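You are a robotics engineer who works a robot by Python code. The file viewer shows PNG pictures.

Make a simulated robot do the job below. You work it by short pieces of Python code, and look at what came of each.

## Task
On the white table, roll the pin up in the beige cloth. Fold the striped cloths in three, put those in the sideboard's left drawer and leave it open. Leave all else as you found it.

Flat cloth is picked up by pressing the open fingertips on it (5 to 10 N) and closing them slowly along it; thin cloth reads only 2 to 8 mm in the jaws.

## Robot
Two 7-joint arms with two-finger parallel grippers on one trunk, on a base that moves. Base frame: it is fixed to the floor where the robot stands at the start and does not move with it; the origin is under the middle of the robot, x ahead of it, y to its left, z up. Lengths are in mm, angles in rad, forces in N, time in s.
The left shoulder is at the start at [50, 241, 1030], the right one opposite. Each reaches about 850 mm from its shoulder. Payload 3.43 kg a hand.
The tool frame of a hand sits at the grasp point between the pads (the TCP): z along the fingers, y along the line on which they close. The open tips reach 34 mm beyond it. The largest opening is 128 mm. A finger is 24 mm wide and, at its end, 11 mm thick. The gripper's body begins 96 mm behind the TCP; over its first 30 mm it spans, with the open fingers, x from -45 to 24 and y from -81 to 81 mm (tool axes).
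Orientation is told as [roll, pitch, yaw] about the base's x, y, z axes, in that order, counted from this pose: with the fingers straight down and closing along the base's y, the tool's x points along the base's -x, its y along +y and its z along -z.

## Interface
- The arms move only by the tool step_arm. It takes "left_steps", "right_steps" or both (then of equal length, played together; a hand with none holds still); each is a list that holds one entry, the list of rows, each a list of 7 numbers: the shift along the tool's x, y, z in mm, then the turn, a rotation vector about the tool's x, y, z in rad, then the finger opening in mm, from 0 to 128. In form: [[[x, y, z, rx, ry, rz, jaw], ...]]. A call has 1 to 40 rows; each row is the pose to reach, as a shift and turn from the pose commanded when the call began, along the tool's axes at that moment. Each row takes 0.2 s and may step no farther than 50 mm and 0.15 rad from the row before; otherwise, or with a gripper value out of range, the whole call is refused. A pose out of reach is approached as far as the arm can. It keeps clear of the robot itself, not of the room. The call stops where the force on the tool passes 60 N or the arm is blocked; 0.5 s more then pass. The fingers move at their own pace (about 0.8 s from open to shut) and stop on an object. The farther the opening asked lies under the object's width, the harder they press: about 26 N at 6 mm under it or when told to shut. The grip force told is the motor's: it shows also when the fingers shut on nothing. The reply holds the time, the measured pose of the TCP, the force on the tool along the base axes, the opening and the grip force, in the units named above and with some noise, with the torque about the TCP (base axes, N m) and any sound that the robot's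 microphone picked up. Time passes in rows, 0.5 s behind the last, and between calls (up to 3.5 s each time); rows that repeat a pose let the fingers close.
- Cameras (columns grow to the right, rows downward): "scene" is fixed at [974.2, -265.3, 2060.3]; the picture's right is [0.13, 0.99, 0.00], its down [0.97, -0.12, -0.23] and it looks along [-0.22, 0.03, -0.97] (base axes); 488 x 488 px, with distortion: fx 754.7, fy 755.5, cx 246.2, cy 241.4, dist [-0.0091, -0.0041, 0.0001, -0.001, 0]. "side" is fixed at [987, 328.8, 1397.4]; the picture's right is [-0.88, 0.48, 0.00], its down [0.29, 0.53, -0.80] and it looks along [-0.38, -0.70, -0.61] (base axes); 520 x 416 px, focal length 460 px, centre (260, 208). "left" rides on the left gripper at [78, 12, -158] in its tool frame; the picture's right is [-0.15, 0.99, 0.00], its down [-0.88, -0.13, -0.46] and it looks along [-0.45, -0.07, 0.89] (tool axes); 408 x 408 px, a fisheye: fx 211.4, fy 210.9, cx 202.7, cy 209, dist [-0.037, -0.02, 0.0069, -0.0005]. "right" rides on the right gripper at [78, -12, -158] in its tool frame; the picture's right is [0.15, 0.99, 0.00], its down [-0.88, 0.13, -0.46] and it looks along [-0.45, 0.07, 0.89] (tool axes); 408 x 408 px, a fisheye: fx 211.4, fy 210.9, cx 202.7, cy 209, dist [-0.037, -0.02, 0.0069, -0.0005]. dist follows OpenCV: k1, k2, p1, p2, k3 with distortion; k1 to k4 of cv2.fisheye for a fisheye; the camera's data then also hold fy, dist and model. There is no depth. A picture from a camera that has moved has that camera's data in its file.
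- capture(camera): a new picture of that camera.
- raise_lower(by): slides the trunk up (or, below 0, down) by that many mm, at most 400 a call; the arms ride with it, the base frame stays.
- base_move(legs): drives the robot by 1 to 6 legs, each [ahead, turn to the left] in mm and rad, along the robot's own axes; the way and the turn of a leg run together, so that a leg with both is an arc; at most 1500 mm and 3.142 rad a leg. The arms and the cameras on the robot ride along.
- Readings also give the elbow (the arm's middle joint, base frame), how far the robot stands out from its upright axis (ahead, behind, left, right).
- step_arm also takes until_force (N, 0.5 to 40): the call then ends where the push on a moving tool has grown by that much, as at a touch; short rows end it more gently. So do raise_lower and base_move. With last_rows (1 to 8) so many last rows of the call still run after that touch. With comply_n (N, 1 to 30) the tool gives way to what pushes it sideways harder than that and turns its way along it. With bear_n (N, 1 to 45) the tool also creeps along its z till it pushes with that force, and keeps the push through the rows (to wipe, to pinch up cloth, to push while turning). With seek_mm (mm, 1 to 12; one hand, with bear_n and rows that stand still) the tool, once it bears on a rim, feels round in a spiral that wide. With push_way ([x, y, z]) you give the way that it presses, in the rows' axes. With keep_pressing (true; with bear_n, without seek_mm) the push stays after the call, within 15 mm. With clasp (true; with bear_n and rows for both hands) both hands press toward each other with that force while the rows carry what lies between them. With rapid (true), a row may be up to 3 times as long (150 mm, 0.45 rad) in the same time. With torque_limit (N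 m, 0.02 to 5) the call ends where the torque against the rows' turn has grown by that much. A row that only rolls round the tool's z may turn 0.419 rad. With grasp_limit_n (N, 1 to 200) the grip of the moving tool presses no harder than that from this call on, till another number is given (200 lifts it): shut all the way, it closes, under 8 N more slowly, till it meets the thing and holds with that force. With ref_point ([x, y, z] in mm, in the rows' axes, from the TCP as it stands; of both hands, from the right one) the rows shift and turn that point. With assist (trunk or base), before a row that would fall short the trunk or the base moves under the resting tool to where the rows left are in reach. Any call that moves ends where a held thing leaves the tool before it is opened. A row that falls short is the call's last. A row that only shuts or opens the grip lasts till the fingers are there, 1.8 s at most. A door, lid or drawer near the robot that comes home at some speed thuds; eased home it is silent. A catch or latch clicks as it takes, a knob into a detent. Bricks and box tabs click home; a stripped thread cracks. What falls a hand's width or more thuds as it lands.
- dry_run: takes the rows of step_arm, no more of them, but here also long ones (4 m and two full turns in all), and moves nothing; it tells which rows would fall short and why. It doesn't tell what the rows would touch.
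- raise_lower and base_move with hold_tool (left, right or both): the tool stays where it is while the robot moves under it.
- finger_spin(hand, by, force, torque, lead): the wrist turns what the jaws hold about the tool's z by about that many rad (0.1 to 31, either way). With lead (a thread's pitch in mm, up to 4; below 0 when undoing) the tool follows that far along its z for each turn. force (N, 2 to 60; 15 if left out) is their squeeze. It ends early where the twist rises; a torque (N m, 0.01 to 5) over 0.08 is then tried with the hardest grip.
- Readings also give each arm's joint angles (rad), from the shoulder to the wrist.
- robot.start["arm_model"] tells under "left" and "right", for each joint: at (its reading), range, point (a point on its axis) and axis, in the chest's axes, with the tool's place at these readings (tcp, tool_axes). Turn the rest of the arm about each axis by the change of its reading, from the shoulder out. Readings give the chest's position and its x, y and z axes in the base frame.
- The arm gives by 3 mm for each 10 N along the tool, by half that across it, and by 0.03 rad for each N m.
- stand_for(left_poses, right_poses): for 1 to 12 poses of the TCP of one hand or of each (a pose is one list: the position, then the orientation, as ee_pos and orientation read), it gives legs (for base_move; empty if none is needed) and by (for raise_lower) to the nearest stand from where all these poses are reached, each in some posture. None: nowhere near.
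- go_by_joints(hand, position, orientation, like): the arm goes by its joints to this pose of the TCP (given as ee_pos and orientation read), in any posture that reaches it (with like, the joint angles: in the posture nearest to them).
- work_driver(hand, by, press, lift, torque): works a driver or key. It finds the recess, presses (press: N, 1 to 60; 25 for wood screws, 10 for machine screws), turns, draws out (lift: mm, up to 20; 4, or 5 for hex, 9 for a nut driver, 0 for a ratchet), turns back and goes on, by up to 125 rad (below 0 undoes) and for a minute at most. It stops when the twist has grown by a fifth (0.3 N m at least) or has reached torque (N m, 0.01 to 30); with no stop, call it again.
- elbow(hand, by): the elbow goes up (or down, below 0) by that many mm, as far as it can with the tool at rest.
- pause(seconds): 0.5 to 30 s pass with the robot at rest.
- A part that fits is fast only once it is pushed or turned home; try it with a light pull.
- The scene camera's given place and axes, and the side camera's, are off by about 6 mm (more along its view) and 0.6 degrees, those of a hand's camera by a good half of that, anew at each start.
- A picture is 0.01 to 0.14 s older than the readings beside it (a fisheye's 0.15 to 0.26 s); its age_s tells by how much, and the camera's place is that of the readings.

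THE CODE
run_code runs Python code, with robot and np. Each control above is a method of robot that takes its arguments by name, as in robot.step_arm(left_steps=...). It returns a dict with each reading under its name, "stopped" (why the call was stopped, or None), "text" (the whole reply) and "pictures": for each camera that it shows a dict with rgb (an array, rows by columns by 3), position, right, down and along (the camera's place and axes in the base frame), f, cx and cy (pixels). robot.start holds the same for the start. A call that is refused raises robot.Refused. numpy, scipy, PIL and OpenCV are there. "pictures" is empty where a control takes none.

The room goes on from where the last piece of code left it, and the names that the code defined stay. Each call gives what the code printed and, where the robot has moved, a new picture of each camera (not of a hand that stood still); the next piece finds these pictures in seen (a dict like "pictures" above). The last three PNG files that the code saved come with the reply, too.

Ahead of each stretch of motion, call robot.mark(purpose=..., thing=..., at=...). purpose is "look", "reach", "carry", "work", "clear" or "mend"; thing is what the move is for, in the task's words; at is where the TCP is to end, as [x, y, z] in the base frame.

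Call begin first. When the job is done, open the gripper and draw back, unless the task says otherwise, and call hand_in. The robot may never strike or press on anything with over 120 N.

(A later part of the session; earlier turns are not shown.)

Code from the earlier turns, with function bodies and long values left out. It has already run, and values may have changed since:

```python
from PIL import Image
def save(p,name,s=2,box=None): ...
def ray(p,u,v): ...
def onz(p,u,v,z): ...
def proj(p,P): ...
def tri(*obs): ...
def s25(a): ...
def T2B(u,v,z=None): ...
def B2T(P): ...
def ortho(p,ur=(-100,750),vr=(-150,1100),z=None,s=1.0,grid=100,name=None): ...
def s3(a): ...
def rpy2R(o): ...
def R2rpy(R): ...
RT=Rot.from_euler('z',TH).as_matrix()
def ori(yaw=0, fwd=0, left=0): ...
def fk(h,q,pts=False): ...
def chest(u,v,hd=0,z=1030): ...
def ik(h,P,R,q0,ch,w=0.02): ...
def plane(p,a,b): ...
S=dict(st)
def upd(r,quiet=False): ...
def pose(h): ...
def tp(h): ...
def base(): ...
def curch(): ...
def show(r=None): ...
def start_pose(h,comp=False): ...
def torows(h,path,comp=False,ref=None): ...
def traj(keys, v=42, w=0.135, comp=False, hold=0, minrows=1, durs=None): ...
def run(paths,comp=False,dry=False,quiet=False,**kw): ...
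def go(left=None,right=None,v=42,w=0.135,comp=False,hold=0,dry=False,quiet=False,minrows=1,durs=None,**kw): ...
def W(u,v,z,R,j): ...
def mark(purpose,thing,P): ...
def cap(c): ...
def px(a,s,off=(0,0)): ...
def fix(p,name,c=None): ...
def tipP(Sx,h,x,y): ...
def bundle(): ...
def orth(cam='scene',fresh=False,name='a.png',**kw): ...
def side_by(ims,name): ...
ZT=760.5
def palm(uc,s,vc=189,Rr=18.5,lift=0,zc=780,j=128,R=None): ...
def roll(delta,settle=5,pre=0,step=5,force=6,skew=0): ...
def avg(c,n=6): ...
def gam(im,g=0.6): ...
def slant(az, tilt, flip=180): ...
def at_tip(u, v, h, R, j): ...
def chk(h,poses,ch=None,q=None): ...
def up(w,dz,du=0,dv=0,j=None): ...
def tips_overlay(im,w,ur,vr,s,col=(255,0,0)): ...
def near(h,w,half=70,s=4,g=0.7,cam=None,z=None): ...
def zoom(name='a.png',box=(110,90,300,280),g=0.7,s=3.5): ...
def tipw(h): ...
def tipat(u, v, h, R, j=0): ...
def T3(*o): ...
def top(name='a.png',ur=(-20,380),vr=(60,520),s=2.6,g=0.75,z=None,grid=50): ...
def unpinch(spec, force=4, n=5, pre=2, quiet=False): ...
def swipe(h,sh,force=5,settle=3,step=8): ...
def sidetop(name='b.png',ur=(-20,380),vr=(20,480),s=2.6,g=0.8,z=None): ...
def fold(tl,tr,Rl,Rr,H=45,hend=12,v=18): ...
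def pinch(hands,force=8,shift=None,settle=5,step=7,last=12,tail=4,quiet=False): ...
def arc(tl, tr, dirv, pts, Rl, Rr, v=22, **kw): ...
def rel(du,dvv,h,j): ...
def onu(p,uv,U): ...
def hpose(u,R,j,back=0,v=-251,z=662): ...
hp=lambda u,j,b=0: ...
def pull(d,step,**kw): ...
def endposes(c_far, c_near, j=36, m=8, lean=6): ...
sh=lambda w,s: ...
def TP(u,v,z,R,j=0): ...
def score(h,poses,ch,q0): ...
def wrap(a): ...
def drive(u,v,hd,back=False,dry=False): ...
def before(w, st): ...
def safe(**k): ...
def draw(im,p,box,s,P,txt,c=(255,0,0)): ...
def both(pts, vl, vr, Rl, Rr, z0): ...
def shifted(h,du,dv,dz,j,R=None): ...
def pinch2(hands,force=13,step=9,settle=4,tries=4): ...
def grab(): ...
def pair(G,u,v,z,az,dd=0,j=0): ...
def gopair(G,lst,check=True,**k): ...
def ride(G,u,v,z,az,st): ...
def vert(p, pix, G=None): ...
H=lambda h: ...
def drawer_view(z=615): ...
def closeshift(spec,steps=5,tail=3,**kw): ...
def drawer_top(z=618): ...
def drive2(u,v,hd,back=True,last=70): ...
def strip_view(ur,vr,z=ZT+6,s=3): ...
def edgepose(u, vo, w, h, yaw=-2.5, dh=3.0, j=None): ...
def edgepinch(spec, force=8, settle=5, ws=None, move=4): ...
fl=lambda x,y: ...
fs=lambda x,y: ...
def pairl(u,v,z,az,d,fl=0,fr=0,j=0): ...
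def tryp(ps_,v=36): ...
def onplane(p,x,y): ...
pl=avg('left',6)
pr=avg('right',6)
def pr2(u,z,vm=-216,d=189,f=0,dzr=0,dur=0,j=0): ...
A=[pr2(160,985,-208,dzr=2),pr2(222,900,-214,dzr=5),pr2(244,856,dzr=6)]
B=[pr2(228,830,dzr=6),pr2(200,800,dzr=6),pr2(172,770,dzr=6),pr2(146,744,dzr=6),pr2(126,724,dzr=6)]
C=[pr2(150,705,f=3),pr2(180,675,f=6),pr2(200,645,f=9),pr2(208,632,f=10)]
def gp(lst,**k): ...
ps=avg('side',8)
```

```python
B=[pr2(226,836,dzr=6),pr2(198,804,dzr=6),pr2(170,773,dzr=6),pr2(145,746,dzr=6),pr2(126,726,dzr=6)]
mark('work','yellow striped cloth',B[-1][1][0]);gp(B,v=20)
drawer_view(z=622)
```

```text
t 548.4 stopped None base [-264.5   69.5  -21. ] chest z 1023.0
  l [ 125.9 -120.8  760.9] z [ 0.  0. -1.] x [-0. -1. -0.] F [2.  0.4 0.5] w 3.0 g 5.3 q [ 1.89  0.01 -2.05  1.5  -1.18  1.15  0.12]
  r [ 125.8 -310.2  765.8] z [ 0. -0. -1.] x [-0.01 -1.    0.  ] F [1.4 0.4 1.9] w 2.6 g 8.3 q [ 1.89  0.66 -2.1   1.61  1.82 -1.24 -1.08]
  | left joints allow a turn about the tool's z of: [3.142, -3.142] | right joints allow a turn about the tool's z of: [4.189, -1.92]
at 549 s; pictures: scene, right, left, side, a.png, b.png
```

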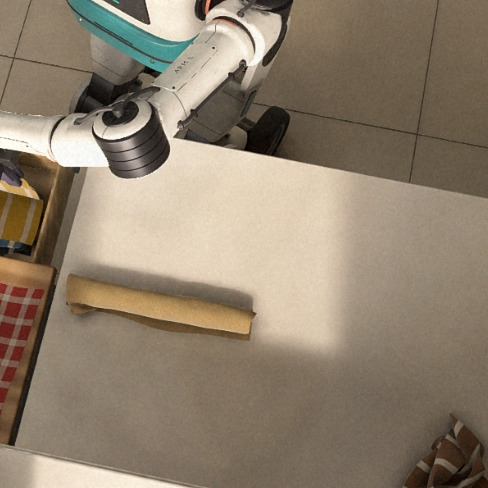

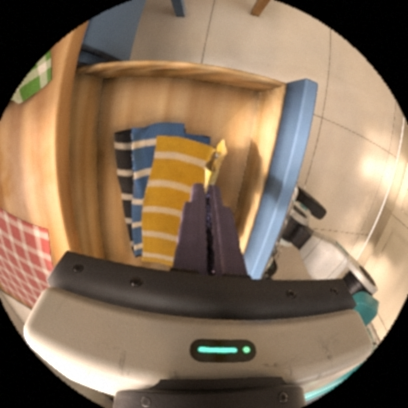

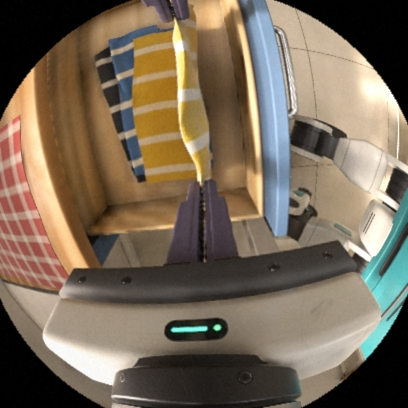

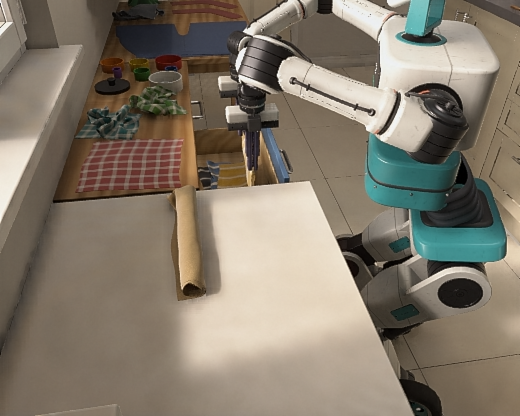

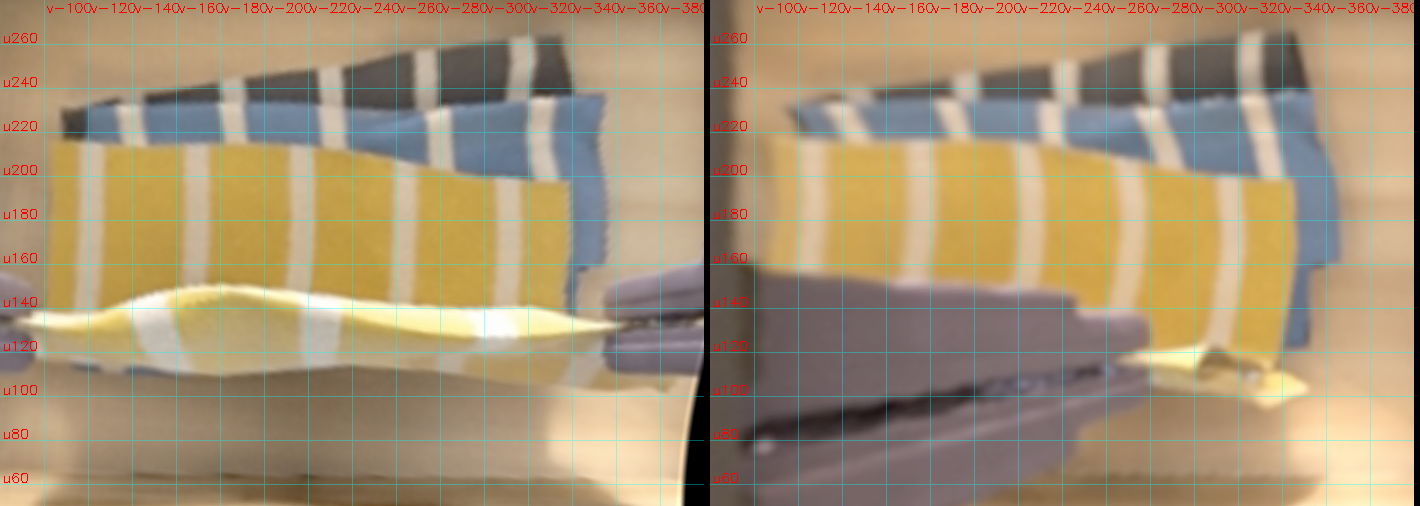

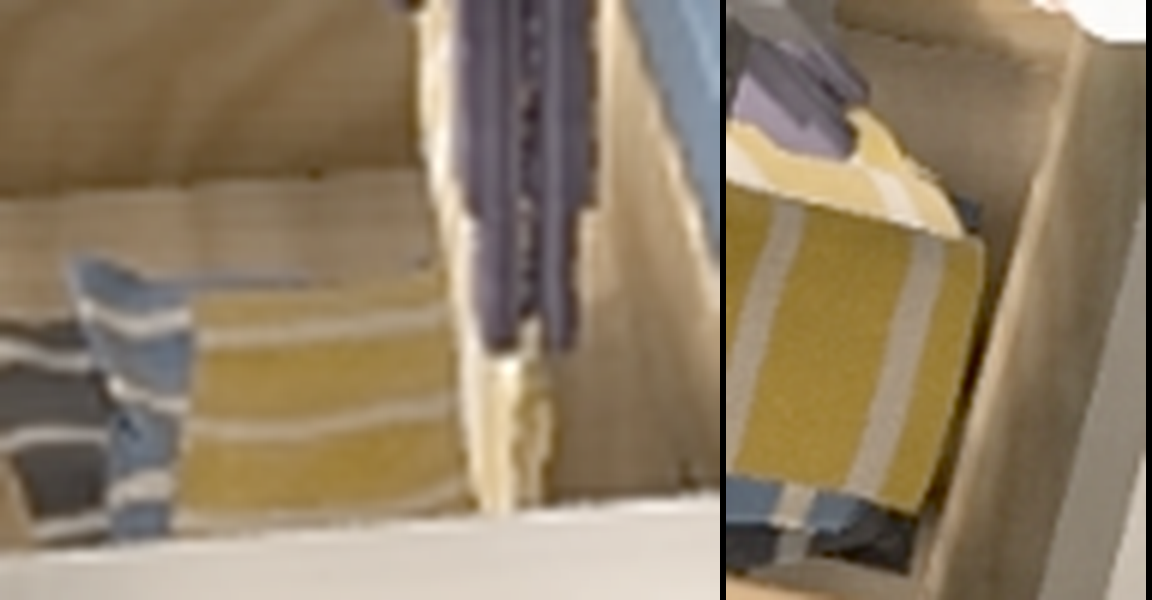

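```python
C=[pr2(123,712,dzr=5,dur=-5),pr2(131,696,dzr=4,dur=-9),pr2(151,676,dzr=3,dur=-10,f=1),pr2(171,656,dzr=2,dur=-10,f=2),pr2(186,640,dzr=1,dur=-10,f=3),pr2(191,633,dur=-10,f=4)]
mark('work','yellow striped cloth',C[-1][1][0]);gp(C,v=16)
drawer_view(z=626)
```

```text
t 551.1 stopped None base [-264.5   69.5  -21. ] chest z 1023.3
  l [ 188.2 -122.   666.6] z [ 0.07 -0.01 -1.  ] x [-0.   -1.    0.01] F [0.7 0.1 0.5] w 3.0 g 4.9 q [ 1.69 -0.04 -2.17  1.28 -1.32  1.03  0.02]
  r [ 178.6 -310.   667.6] z [ 0.06  0.   -1.  ] x [-0. -1. -0.] F [-1.8 -0.6  1.3] w 2.6 g 8.0 q [ 1.65  0.5  -2.11  1.35  1.74 -1.04 -1.15]
  | left joints allow a turn about the tool's z of: [2.967, -3.142] | right joints allow a turn about the tool's z of: [4.189, -1.745]
at 551 s; pictures: scene, right, left, side, a.png, b.png
```

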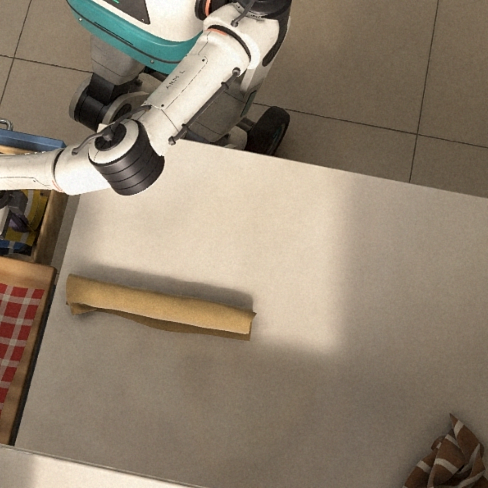

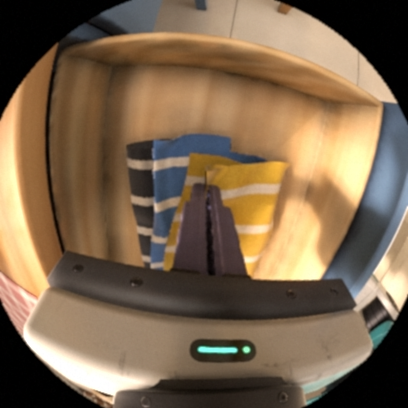

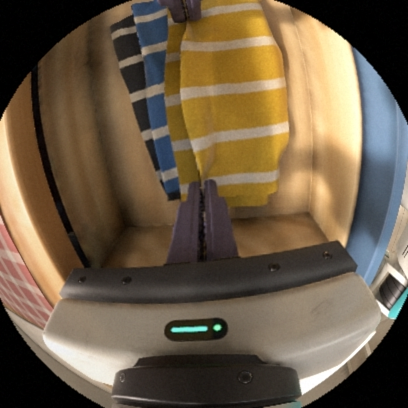

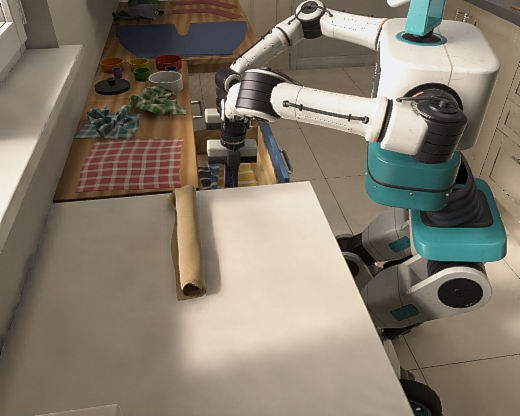

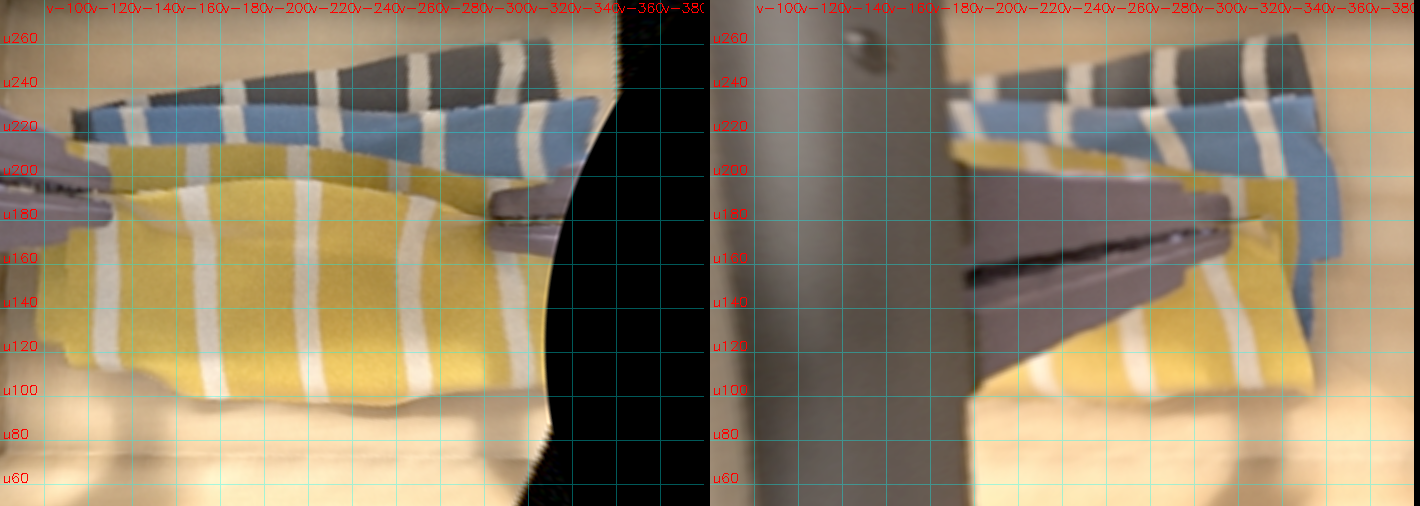

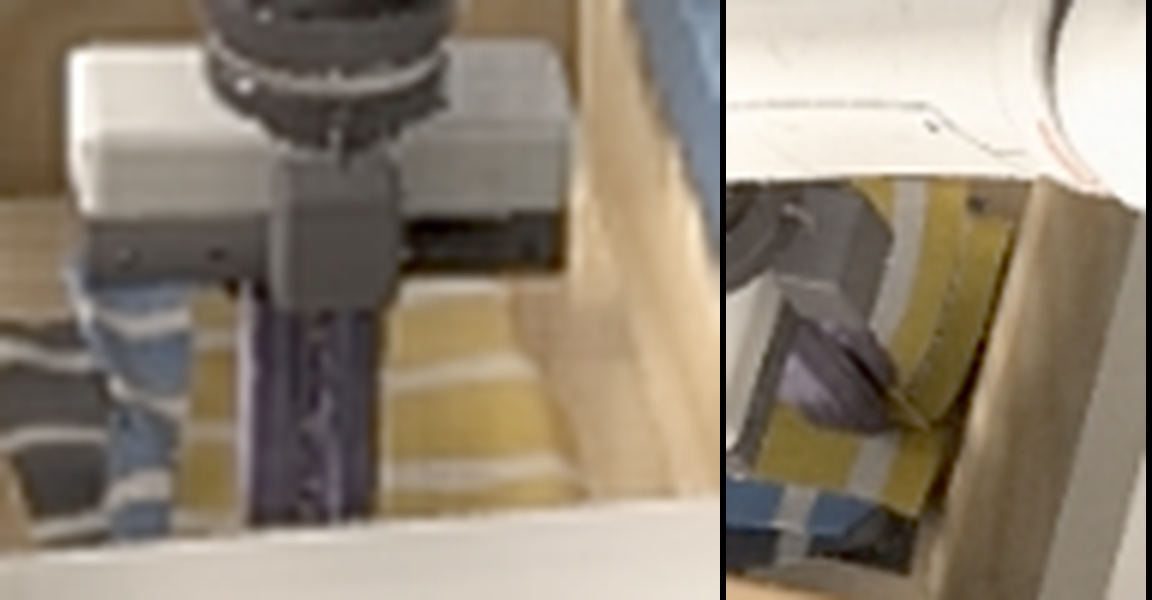

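```python
D=[pr2(193,630,dur=-10,f=4),pr2(196,630,dur=-10,f=4,j=14),pr2(201,631,dur=-10,f=4,j=28),pr2(201,640,dur=-10,f=4,j=28),pr2(196,690,dur=-8,f=3,j=28),pr2(170,770,dur=0,f=0,j=28)]
mark('clear','yellow striped cloth',D[-1][1][0]);gp(D,durs=[1,1,2,2,2,3])
drawer_top(z=628)
```

```text
t 553.8 stopped None base [-264.5   69.5  -21. ] chest z 1022.7
  l [ 171.  -122.1  804.7] z [-0.  0. -1.] x [-0. -1. -0.] F [ 0.7  0.5 -1.2] w 28.5 g 0.0 q [ 1.92  0.04 -2.    1.35 -1.11  1.27 -0.04]
  r [ 168.6 -310.7  804. ] z [ 0.  0. -1.] x [-0. -1. -0.] F [ 1.4  1.  -2.3] w 28.5 g 0.0 q [ 1.9   0.55 -2.04  1.4   1.9  -1.34 -1.18]
  | left joints allow a turn about the tool's z of: [2.967, -3.316] | right joints allow a turn about the tool's z of: [4.363, -1.745]
at 554 s; pictures: scene, right, left, side, a.png, b.png, c.png
```

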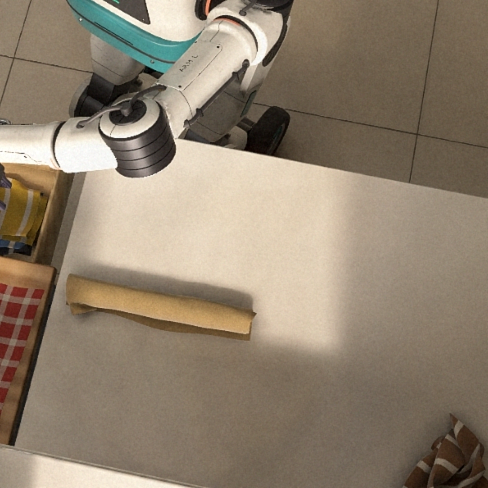

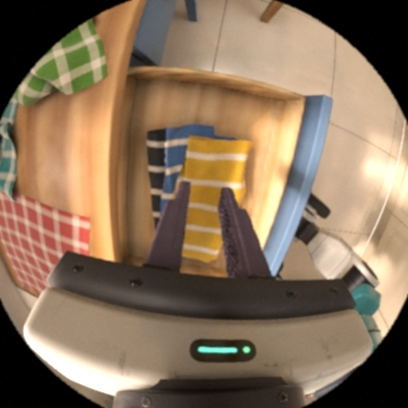

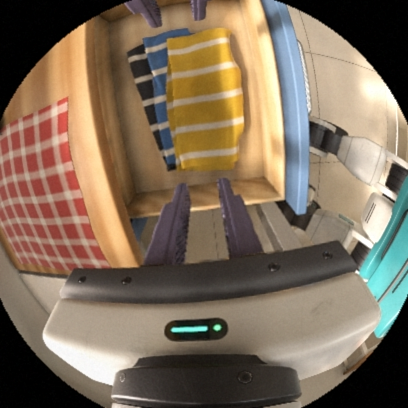

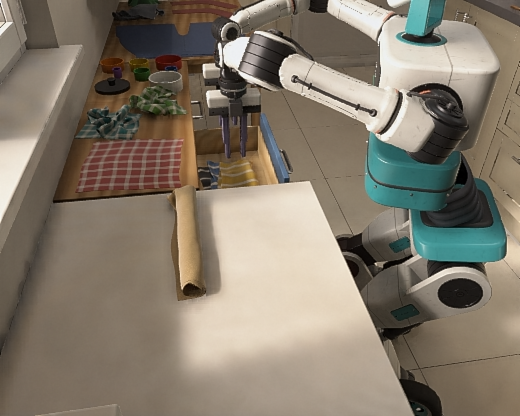

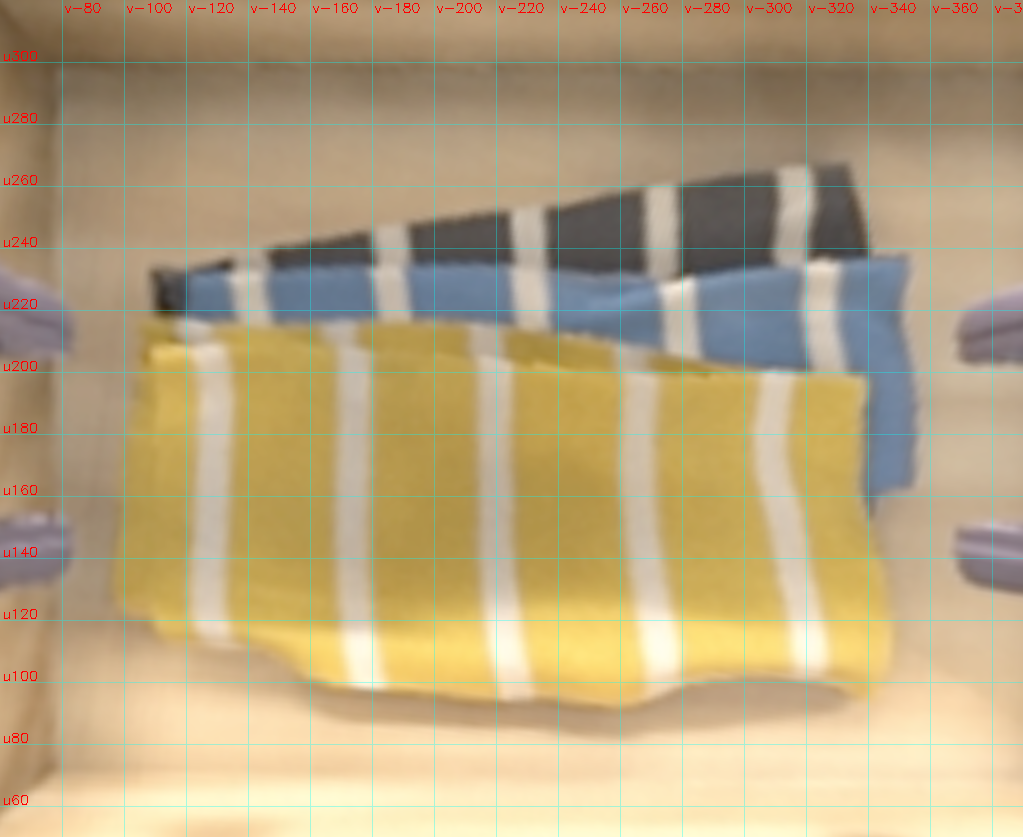

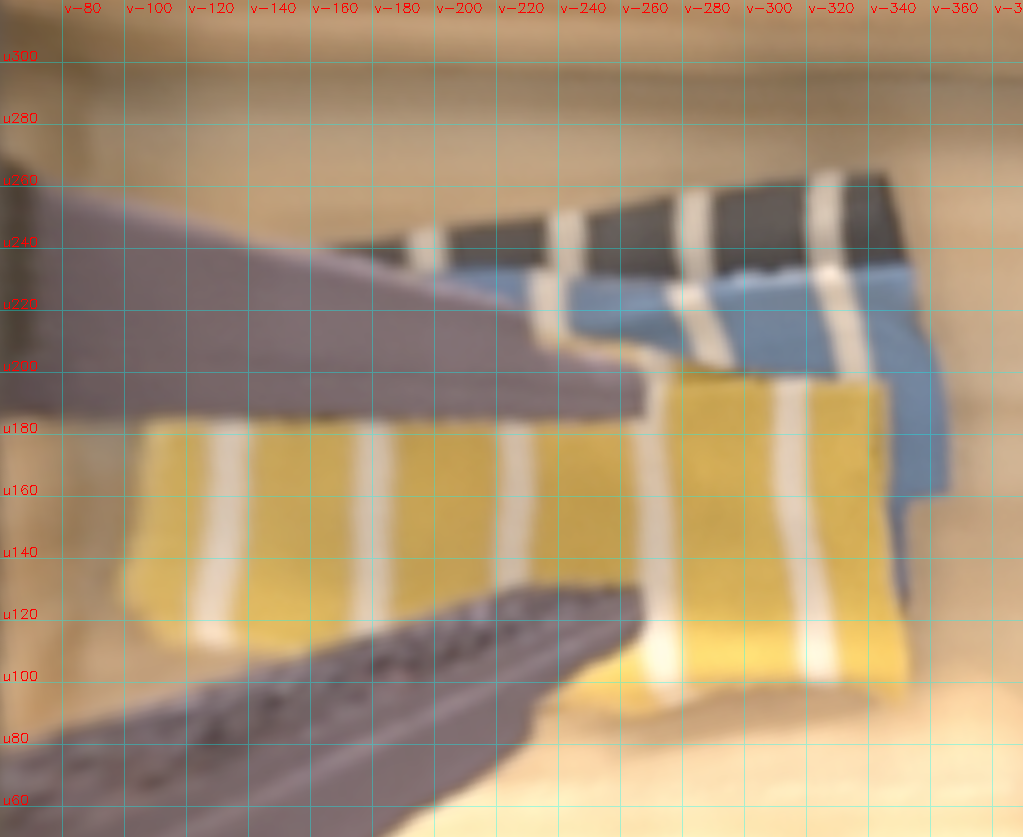

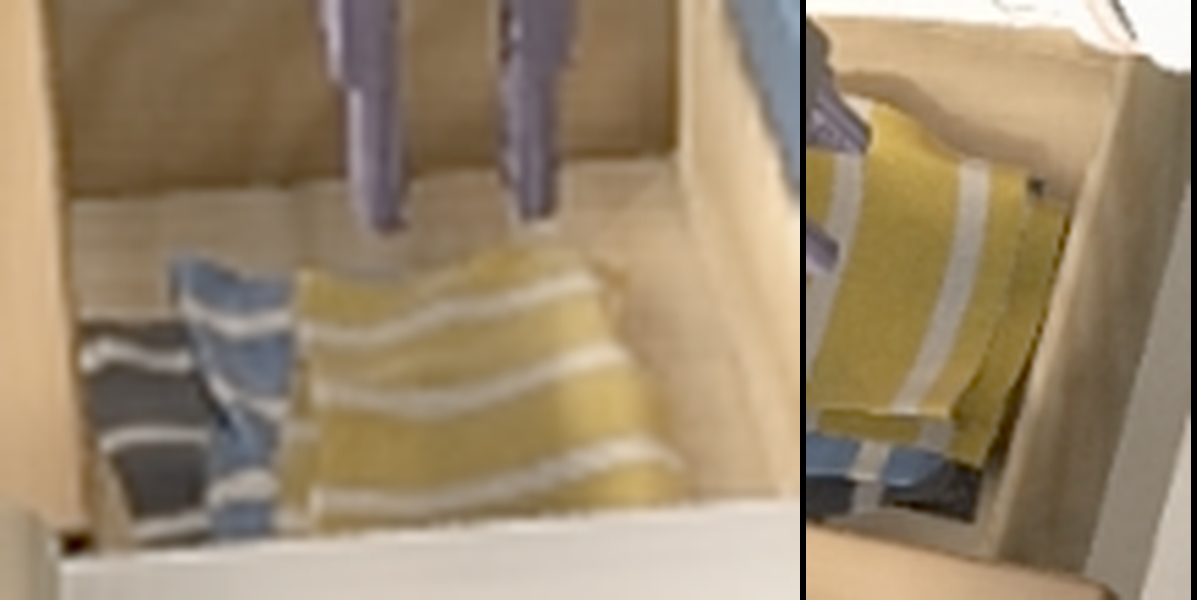

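```python
top('a.png',ur=(340,600),vr=(600,820),s=4,g=0.6,grid=20)
p=avg('scene',6);Image.fromarray(gam(p['rgb'],0.6)).crop((388,398,488,488)).resize((1000,900),Image.LANCZOS).save('b.png')
```

```text
at 554 s; pictures: a.png, b.png
```

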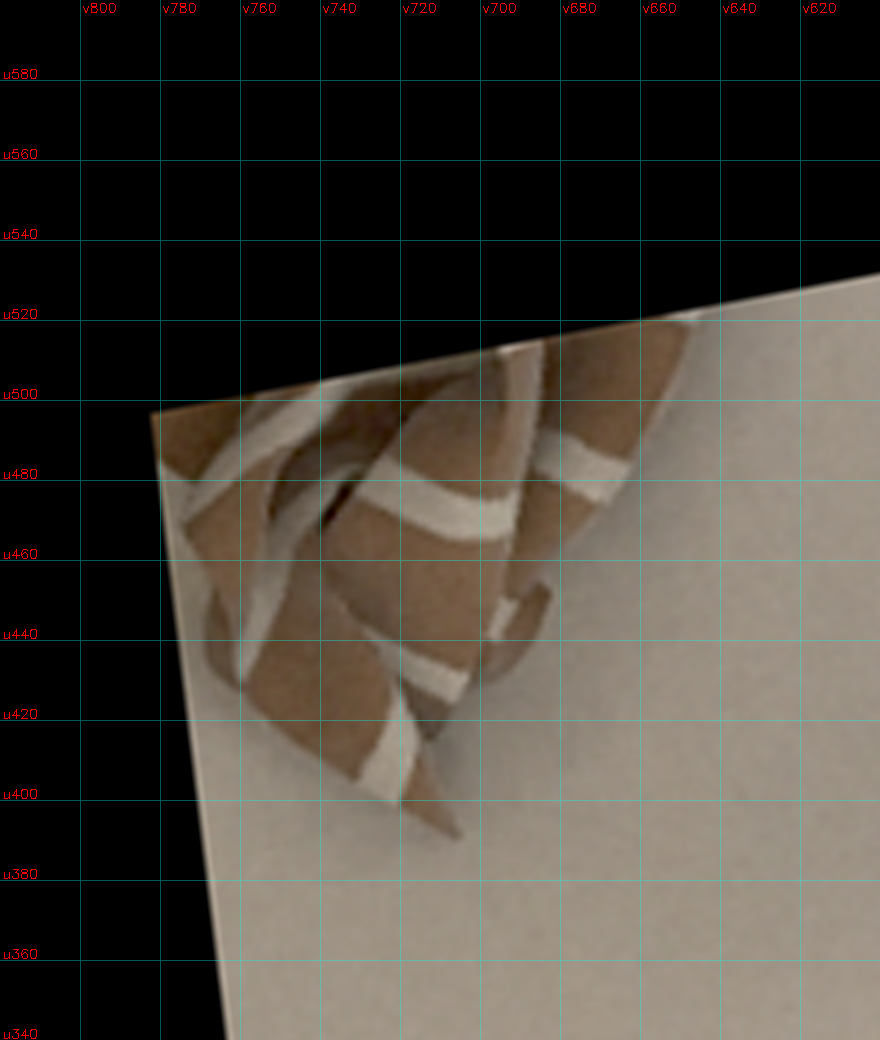

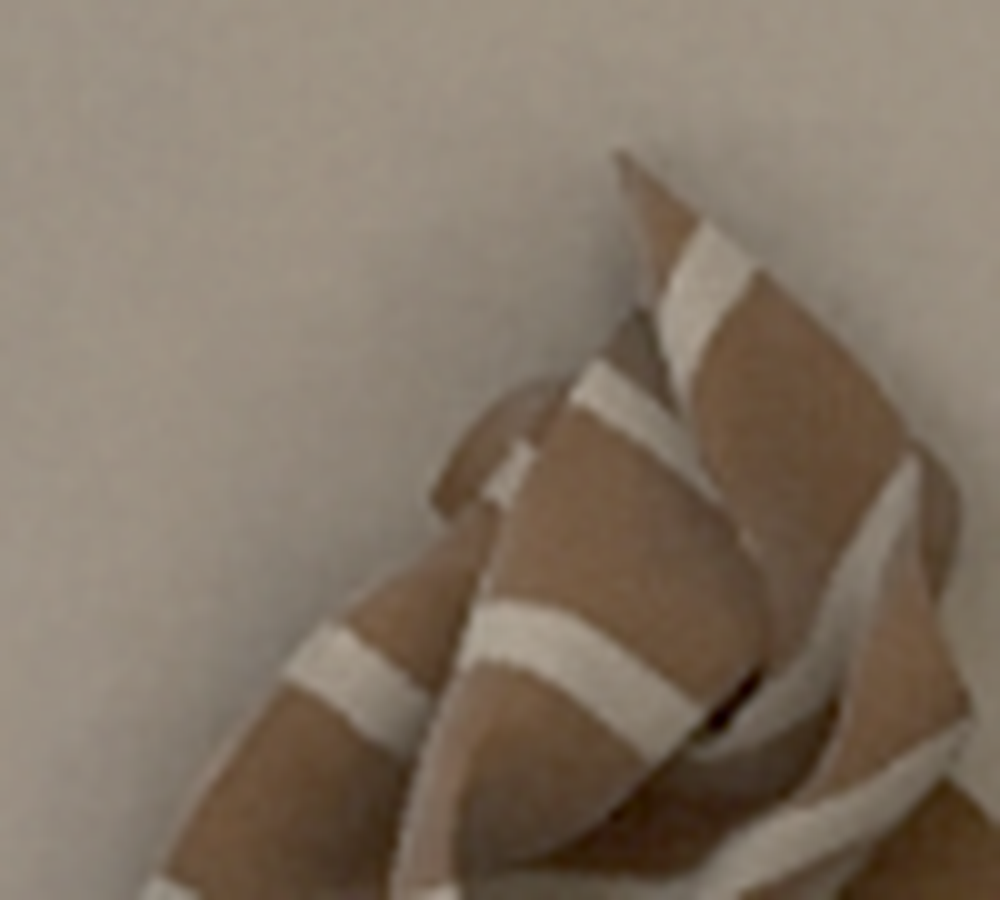

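```python
ps=avg('side',4)
for x,y in[(117,404),(121,415),(40,413)]:
    o,d=ray(ps,x,y);print([B2T(o+d*t).round() for t in(100,200,300,400,500,600)])
Image.fromarray(gam(ps['rgb'],0.7)).crop((0,340,180,416)).resize((1080,456),Image.LANCZOS).save('a.png')
p=avg('left',4);Image.fromarray(gam(p['rgb'],0.7)).resize((900,900),Image.LANCZOS).save('b.png')
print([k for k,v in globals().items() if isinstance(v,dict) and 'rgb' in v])
```

```text
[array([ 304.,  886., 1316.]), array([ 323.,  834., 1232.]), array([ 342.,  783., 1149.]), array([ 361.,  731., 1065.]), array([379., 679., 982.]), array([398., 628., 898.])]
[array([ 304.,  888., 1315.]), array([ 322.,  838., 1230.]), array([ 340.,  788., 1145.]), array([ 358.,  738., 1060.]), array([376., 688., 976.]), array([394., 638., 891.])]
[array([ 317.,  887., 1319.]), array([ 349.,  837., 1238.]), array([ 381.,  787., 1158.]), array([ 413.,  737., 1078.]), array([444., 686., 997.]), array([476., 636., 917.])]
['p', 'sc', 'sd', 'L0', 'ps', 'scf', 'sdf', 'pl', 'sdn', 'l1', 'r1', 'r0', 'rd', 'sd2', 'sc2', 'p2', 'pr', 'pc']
at 554 s; pictures: a.png, b.png
```

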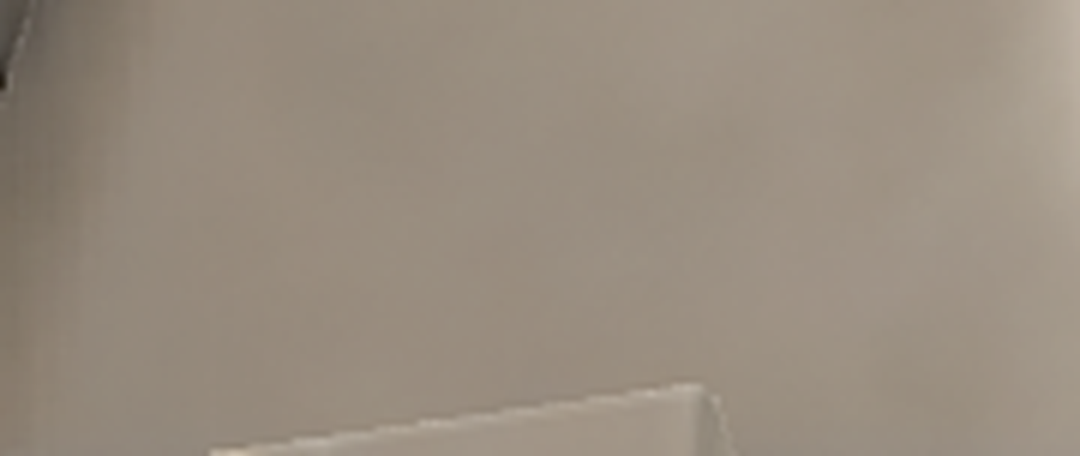

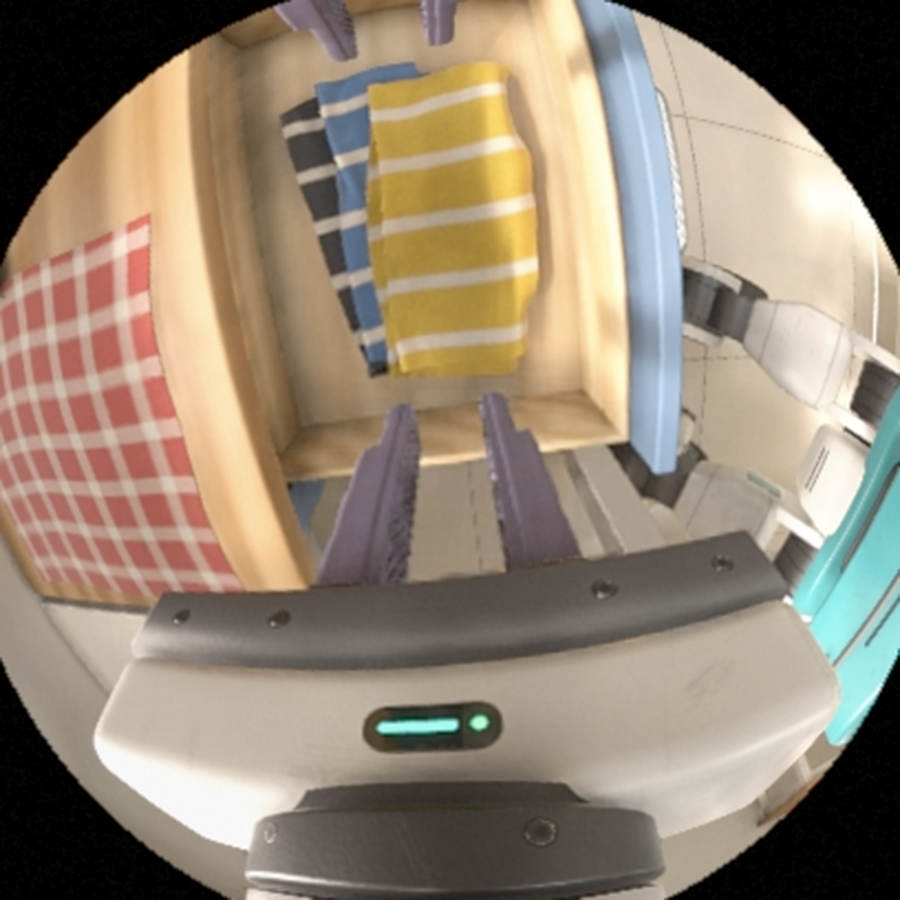

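```python
S1=(-190,505,4)
wl=before(tipat(340,670,125,ori(120),40),S1);wr=before(tipat(200,330,125,ori(100),42),S1)
print(B2T(wl[0]),B2T(wr[0]))
L=[shifted('left',10,10,70,32),wl];R_=[shifted('right',-10,0,70,32),wr]
u0,v0,h0=base();fw=75;u1,v1=S1[0]-fw*np.cos(np.radians(S1[2])),S1[1]-fw*np.sin(np.radians(S1[2]))
a=wrap(np.arctan2(v1-v0,u1-u0)+np.pi);Ld=np.hypot(v1-v0,u1-u0)
legs=[[0,float(a-np.radians(h0))],[-float(Ld),0],[0,float(np.radians(S1[2])-a)]];print(legs)
if safe(left=L,right=R_):
    mark('reach','brown striped cloth',T2B(340,670,920));go(left=L,right=R_);upd(robot.base_move(legs=legs))
```

```text
[285.56  -4.94 919.5 ] [  14.99 -253.93  919.5 ]
[[0, -1.2036028125511007], [-430.2756291786902, 0], [0, 1.6399159826308738]]
t 555.6 stopped None base [-264.5   69.4  -21. ] chest z 1023.8
  l [285.7  -4.8 918.7] z [-0.  0. -1.] x [ 0.09 -1.   -0.  ] F [ 1.  -0.7 -0.2] w 39.6 g 0.0 q [ 2.07  0.34 -1.98  1.24 -1.05  1.52 -0.33]
  r [  14.9 -254.2  918.9] z [ 0.01 -0.   -1.  ] x [-0.26 -0.97  0.  ] F [ 1.6  0.3 -0.7] w 41.4 g 0.1 q [ 2.3   0.84 -1.98  2.04  2.05 -1.5  -0.59]
  | left joints allow a turn about the tool's z of: [2.618, -3.491] | right joints allow a turn about the tool's z of: [3.84, -2.443]
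t 565.3 stopped None base [-266.3  502.5    5.4] chest z 1023.8
  l [260.8 680.4 918.7] z [-0.  0. -1.] x [ 0.52 -0.85 -0.  ] F [ 0.3  0.3 -0.6] w 39.6 g 0.1 q [ 2.07  0.34 -1.98  1.24 -1.05  1.52 -0.32]
  r [129.2 337.3 918.5] z [ 0. -0. -1.] x [ 0.2  -0.98  0.  ] F [-0.5  1.1  0.4] w 41.4 g 0.1 q [ 2.29  0.84 -1.98  2.04  2.05 -1.51 -0.6 ]
at 565 s; pictures: scene, right, left, side
```

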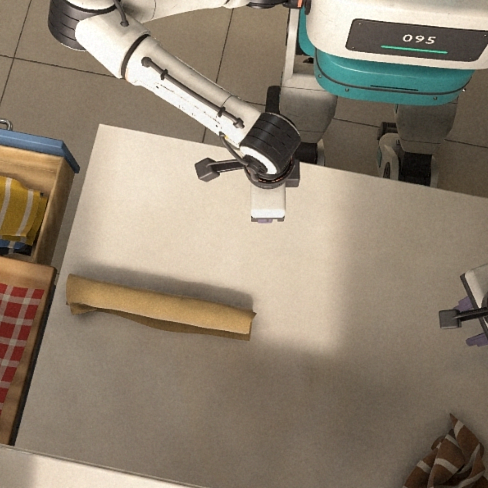

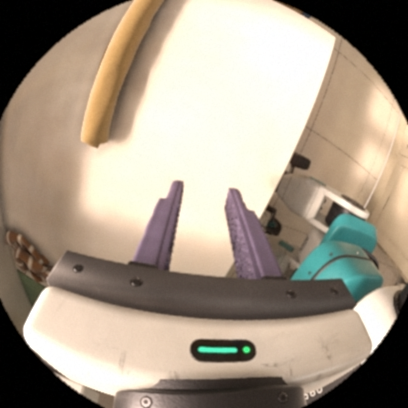

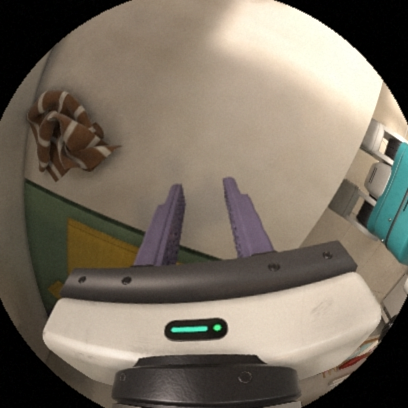

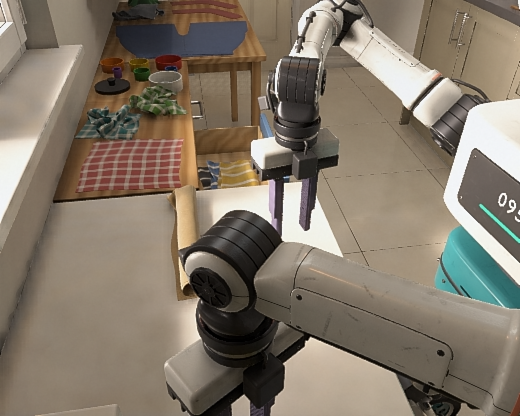

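```python
bl1=avg('left',8);bs=avg('scene',8)
Image.fromarray(gam(bl1['rgb'],0.7)).crop((20,80,130,190)).resize((990,990),Image.LANCZOS).save('a.png')
q=dict(bl1);q['rgb']=gam(bl1['rgb'],0.7);ortho(q,ur=(360,680),vr=(620,900),s=3,grid=20,z=ZT+15,name='b.png')
```

```text
at 565 s; pictures: a.png, b.png
```

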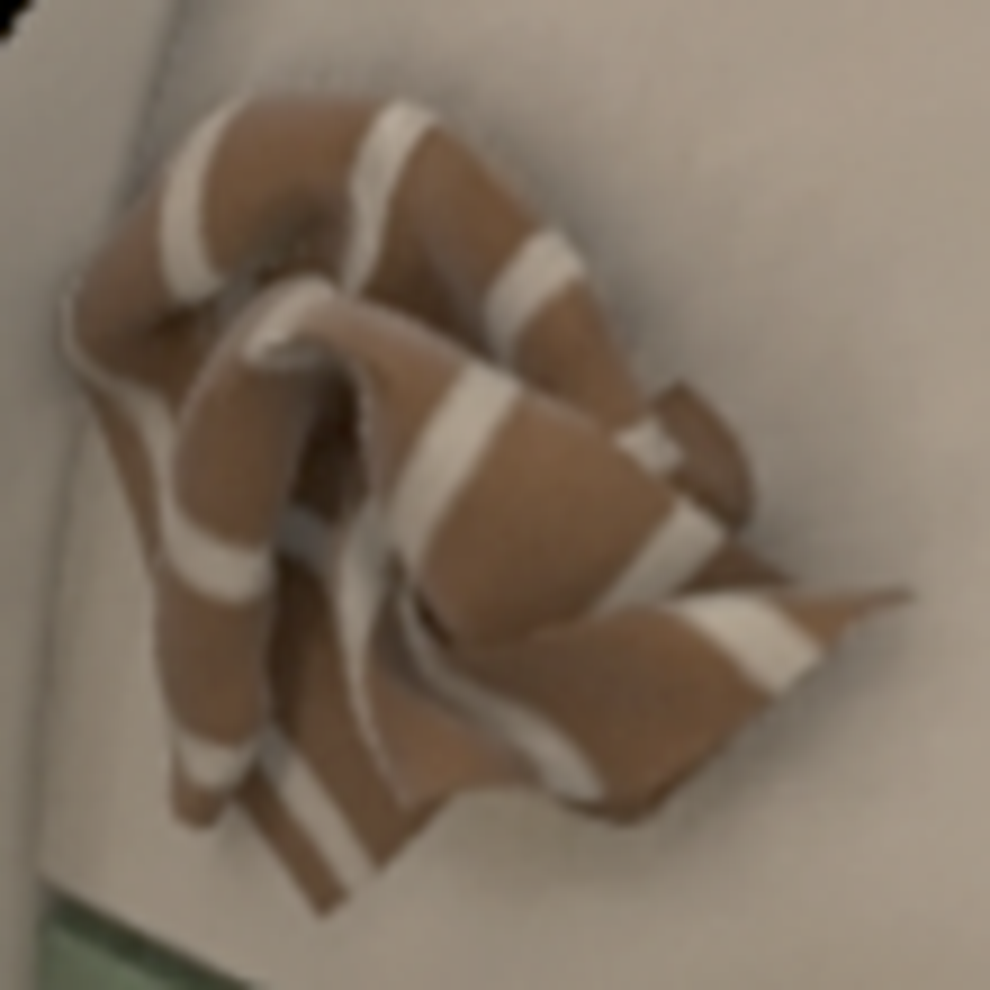

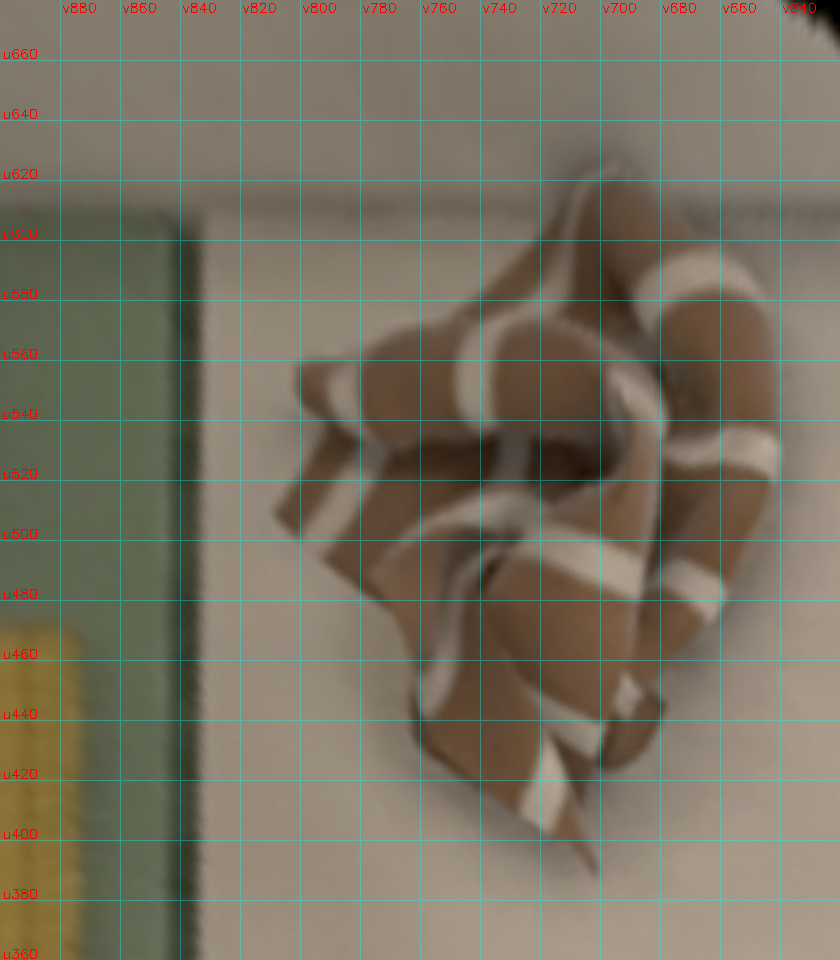

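```python
fl=lambda x,y:px((x,y),9,(20,80)); fs=lambda x,y:px((x,y),10,(388,398))
for n,a,b in[('tip',(914,595),(613,147)),('s1 a',(820,655),(705,222)),('s1 b',(780,692),(758,268)),('s1 sil',(765,595),(655,310)),('s1 end',(660,607),(692,420)),('s2',(602,797),(915,455)),('s3',(408,803),(970,718)),('hump s',(705,505),(575,395)),('hump s2',(725,540),(602,362)),('low corner',(680,382),(430,500)),('hump top',(515,385),(478,605))]:
    print(n,T3((bl1,*fl(*a)),(bs,*fs(*b))))
print(B2T(np.array(bs['position'])),B2T(np.array(bl1['position'])))
```

```text
tip (array([390., 703., 769.]), [0.5, 0.5])
s1 a (array([400., 715., 782.]), [0.2, 0.2])
s1 b (array([406., 724., 782.]), [0.5, 0.5])
s1 sil (array([415., 710., 778.]), [0.3, 0.3])
s1 end (array([432., 716., 786.]), [0.6, 0.6])
s2 (array([431., 749., 796.]), [0.6, 0.6])
s3 (array([469., 760., 804.]), [0.5, 0.5])
hump s (array([431., 698., 779.]), [0.8, 0.8])
hump s2 (array([425., 702., 780.]), [0.2, 0.2])
low corner (array([452., 682., 762.]), [0.3, 0.3])
hump top (array([467., 682., 799.]), [0.7, 0.7])
[ 463.81  372.53 2046.93] [ 291.57  607.48 1079.86]
at 565 s; pictures: none, as the robot has not moved
```

```python
def oril(yaw,lean,az=None):
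    az=np.radians(yaw if az is None else az);return ori(yaw,lean*np.cos(az),lean*np.sin(az))
q0=S['right_joint angles']
for st in [(-266,502,5.4),(-196,509,5.4),(-215,520,15),(-225,525,22)]:
    for lean in (10,20,30,40):
        w=tipat(409,717,7,oril(38,lean),36)
        print(st,lean,score('right',[tipat(250,500,100,oril(60,lean/2)),w],chest(*st),q0))
```

```text
(-266, 502, 5.4) 10 (77, np.float64(0.02), array([ 1.56, -0.38, -1.58,  0.31,  1.54, -1.24,  0.13]))
(-266, 502, 5.4) 20 (42, np.float64(0.02), array([ 1.54, -0.38, -1.59,  0.32,  1.51, -1.12,  0.14]))
(-266, 502, 5.4) 30 (8, np.float64(0.02), array([ 1.52, -0.38, -1.63,  0.32,  1.51, -0.98,  0.16]))
(-266, 502, 5.4) 40 (0, np.float64(0.17), array([ 1.69, -0.23, -2.13,  0.76,  1.75, -0.62,  0.52]))
(-196, 509, 5.4) 10 (33, np.float64(0.02), array([ 1.57, -0.38, -1.58,  0.43,  1.53, -1.33,  0.25]))
(-196, 509, 5.4) 20 (0, np.float64(0.02), array([ 1.68, -0.38, -2.  ,  0.51,  1.94, -1.1 ,  0.3 ]))
(-196, 509, 5.4) 30 (0, np.float64(0.19), array([ 1.8 , -0.21, -2.11,  0.97,  1.8 , -0.79,  0.63]))
(-196, 509, 5.4) 40 (0, np.float64(0.31), array([ 1.77, -0.09, -2.06,  1.22,  1.33, -0.68,  1.01]))
(-215, 520, 15) 10 (3, np.float64(0.05), array([ 1.62, -0.35, -2.07,  0.16,  2.07, -1.36,  0.09]))
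(-215, 520, 15) 20 (0, np.float64(0.35), array([ 1.79, -0.05, -2.09,  0.88,  1.93, -1.  ,  0.47]))
(-215, 520, 15) 30 (0, np.float64(0.45), array([ 1.83,  0.07, -2.12,  1.19,  1.65, -0.79,  0.77]))
(-215, 520, 15) 40 (0, np.float64(0.43), array([ 1.74,  0.2 , -2.01,  1.41,  1.16, -0.77,  1.1 ]))
(-225, 525, 22) 10 (0, np.float64(0.4), array([ 1.74, -0.01, -2.09,  0.67,  2.03, -1.24,  0.32]))
(-225, 525, 22) 20 (0, np.float64(0.45), array([ 1.83,  0.16, -2.11,  1.08,  1.85, -0.98,  0.58]))
(-225, 525, 22) 30 (0, np.float64(0.41), array([ 1.84,  0.28, -2.1 ,  1.34,  1.53, -0.82,  0.87]))
(-225, 525, 22) 40 (0, np.float64(0.34), array([ 1.73,  0.41, -1.98,  1.54,  1.07, -0.83,  1.15]))
at 565 s; pictures: none, as the robot has not moved
```

```python
for lean in (32,38,44):
    Ra=oril(44,lean,38)
    R_=[tipat(230,480,110,oril(70,lean*.5,38),34),tipat(340,650,70,oril(48,lean*.9,38),30),tipat(388,704,30,Ra,28),tipat(406,719,10,Ra,28)]
    L=[tipat(200,760,125,ori(95),42),tipat(150,800,120,ori(65),42),tipat(145,805,120,ori(52),42),tipat(145,805,120,ori(45),42)]
    print(lean,robot.dry_run(**{h+'_steps':[torows(h,p,False)] for h,p in traj({'left':L,'right':R_},42).items()})['text'][:400])
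```

```text
32 right hand would fall short: row 14 (row 14: the arm would meet the robot's body; short by 9.0 mm and 0.0 rad; no clear posture reaches the last pose from here; it does with the base 100.0 mm ahead and 0.0 to the left and the trunk moved by 150.0; it does with the tool turned by [0.105, -0.244, 0.017] rad about the base axes; with assist the robot looks for a place from which the rows are in reach
38 every row is in reach
44 every row is in reach
at 565 s; pictures: scene, side
```

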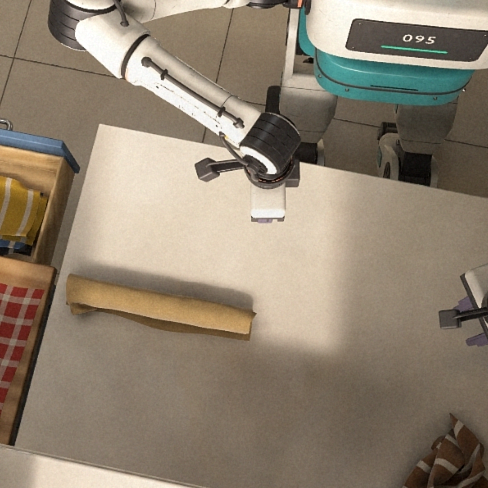

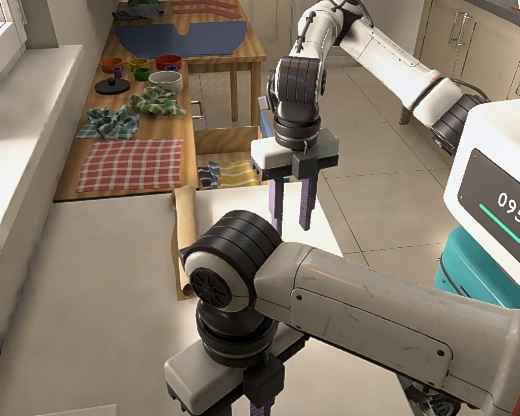

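```python
Ra=oril(44,38,38)
R_=[tipat(230,480,110,oril(70,19,38),34),tipat(340,650,70,oril(48,34,38),30),tipat(386,703,34,Ra,28)]
L=[tipat(235,750,125,ori(95),42),tipat(220,785,120,ori(65),42),tipat(220,788,120,ori(48),42)]
if safe(left=L,right=R_):
    mark('reach','brown striped cloth',tipat(406,719,10,Ra)[0]);go(left=L,right=R_)
    br1=avg('right',6);im=gam(br1['rgb'],0.7);box=(140,110,270,240);s=7
    im=np.array(Image.fromarray(im).crop(box).resize((130*s,130*s),Image.LANCZOS))
    import cv2
    for P in[(390,703,769),(400,715,782),(406,724,782),(415,710,778),(425,702,780),(431,749,796)]:
        x,y=(np.array(proj(br1,T2B(*P)))+.5-box[:2])*s;cv2.circle(im,(int(x),int(y)),5,(0,255,0),1)
    w=tipat(406,719,10,Ra)
    for sy in(-1,1):
        pts=[w[0]+w[1]@np.array([a,sy*b,34]) for a,b in((12,14),(12,25),(-12,25),(-12,14))]
        cv2.polylines(im,[np.array([(np.array(proj(br1,P))+.5-box[:2])*s for P in pts]).astype(np.int32)],True,(255,0,0),1)
    Image.fromarray(im).save('a.png')
```

```text
t 568.3 stopped None base [-266.3  502.5    5.4] chest z 1023.4
  l [219.6 787.6 914.8] z [ 0.  0. -1.] x [-0.67 -0.74 -0.  ] F [-0.   0.1 -1.1] w 42.5 g 0.0 q [ 2.06  0.7  -1.9   1.49 -1.21  1.6  -1.66]
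  r [369.6 690.7 821.3] z [ 0.48  0.38 -0.79] x [-0.55 -0.57 -0.61] F [-0.4 -0.  -0.5] w 28.5 g 0.1 q [ 1.78 -0.13 -2.02  0.97  1.64 -0.73  0.52]
  | left joints allow a turn about the tool's z of: [1.396, -4.887] | right joints allow a turn about the tool's z of: [2.443, -3.491]
at 568 s; pictures: scene, right, left, side, a.png
```

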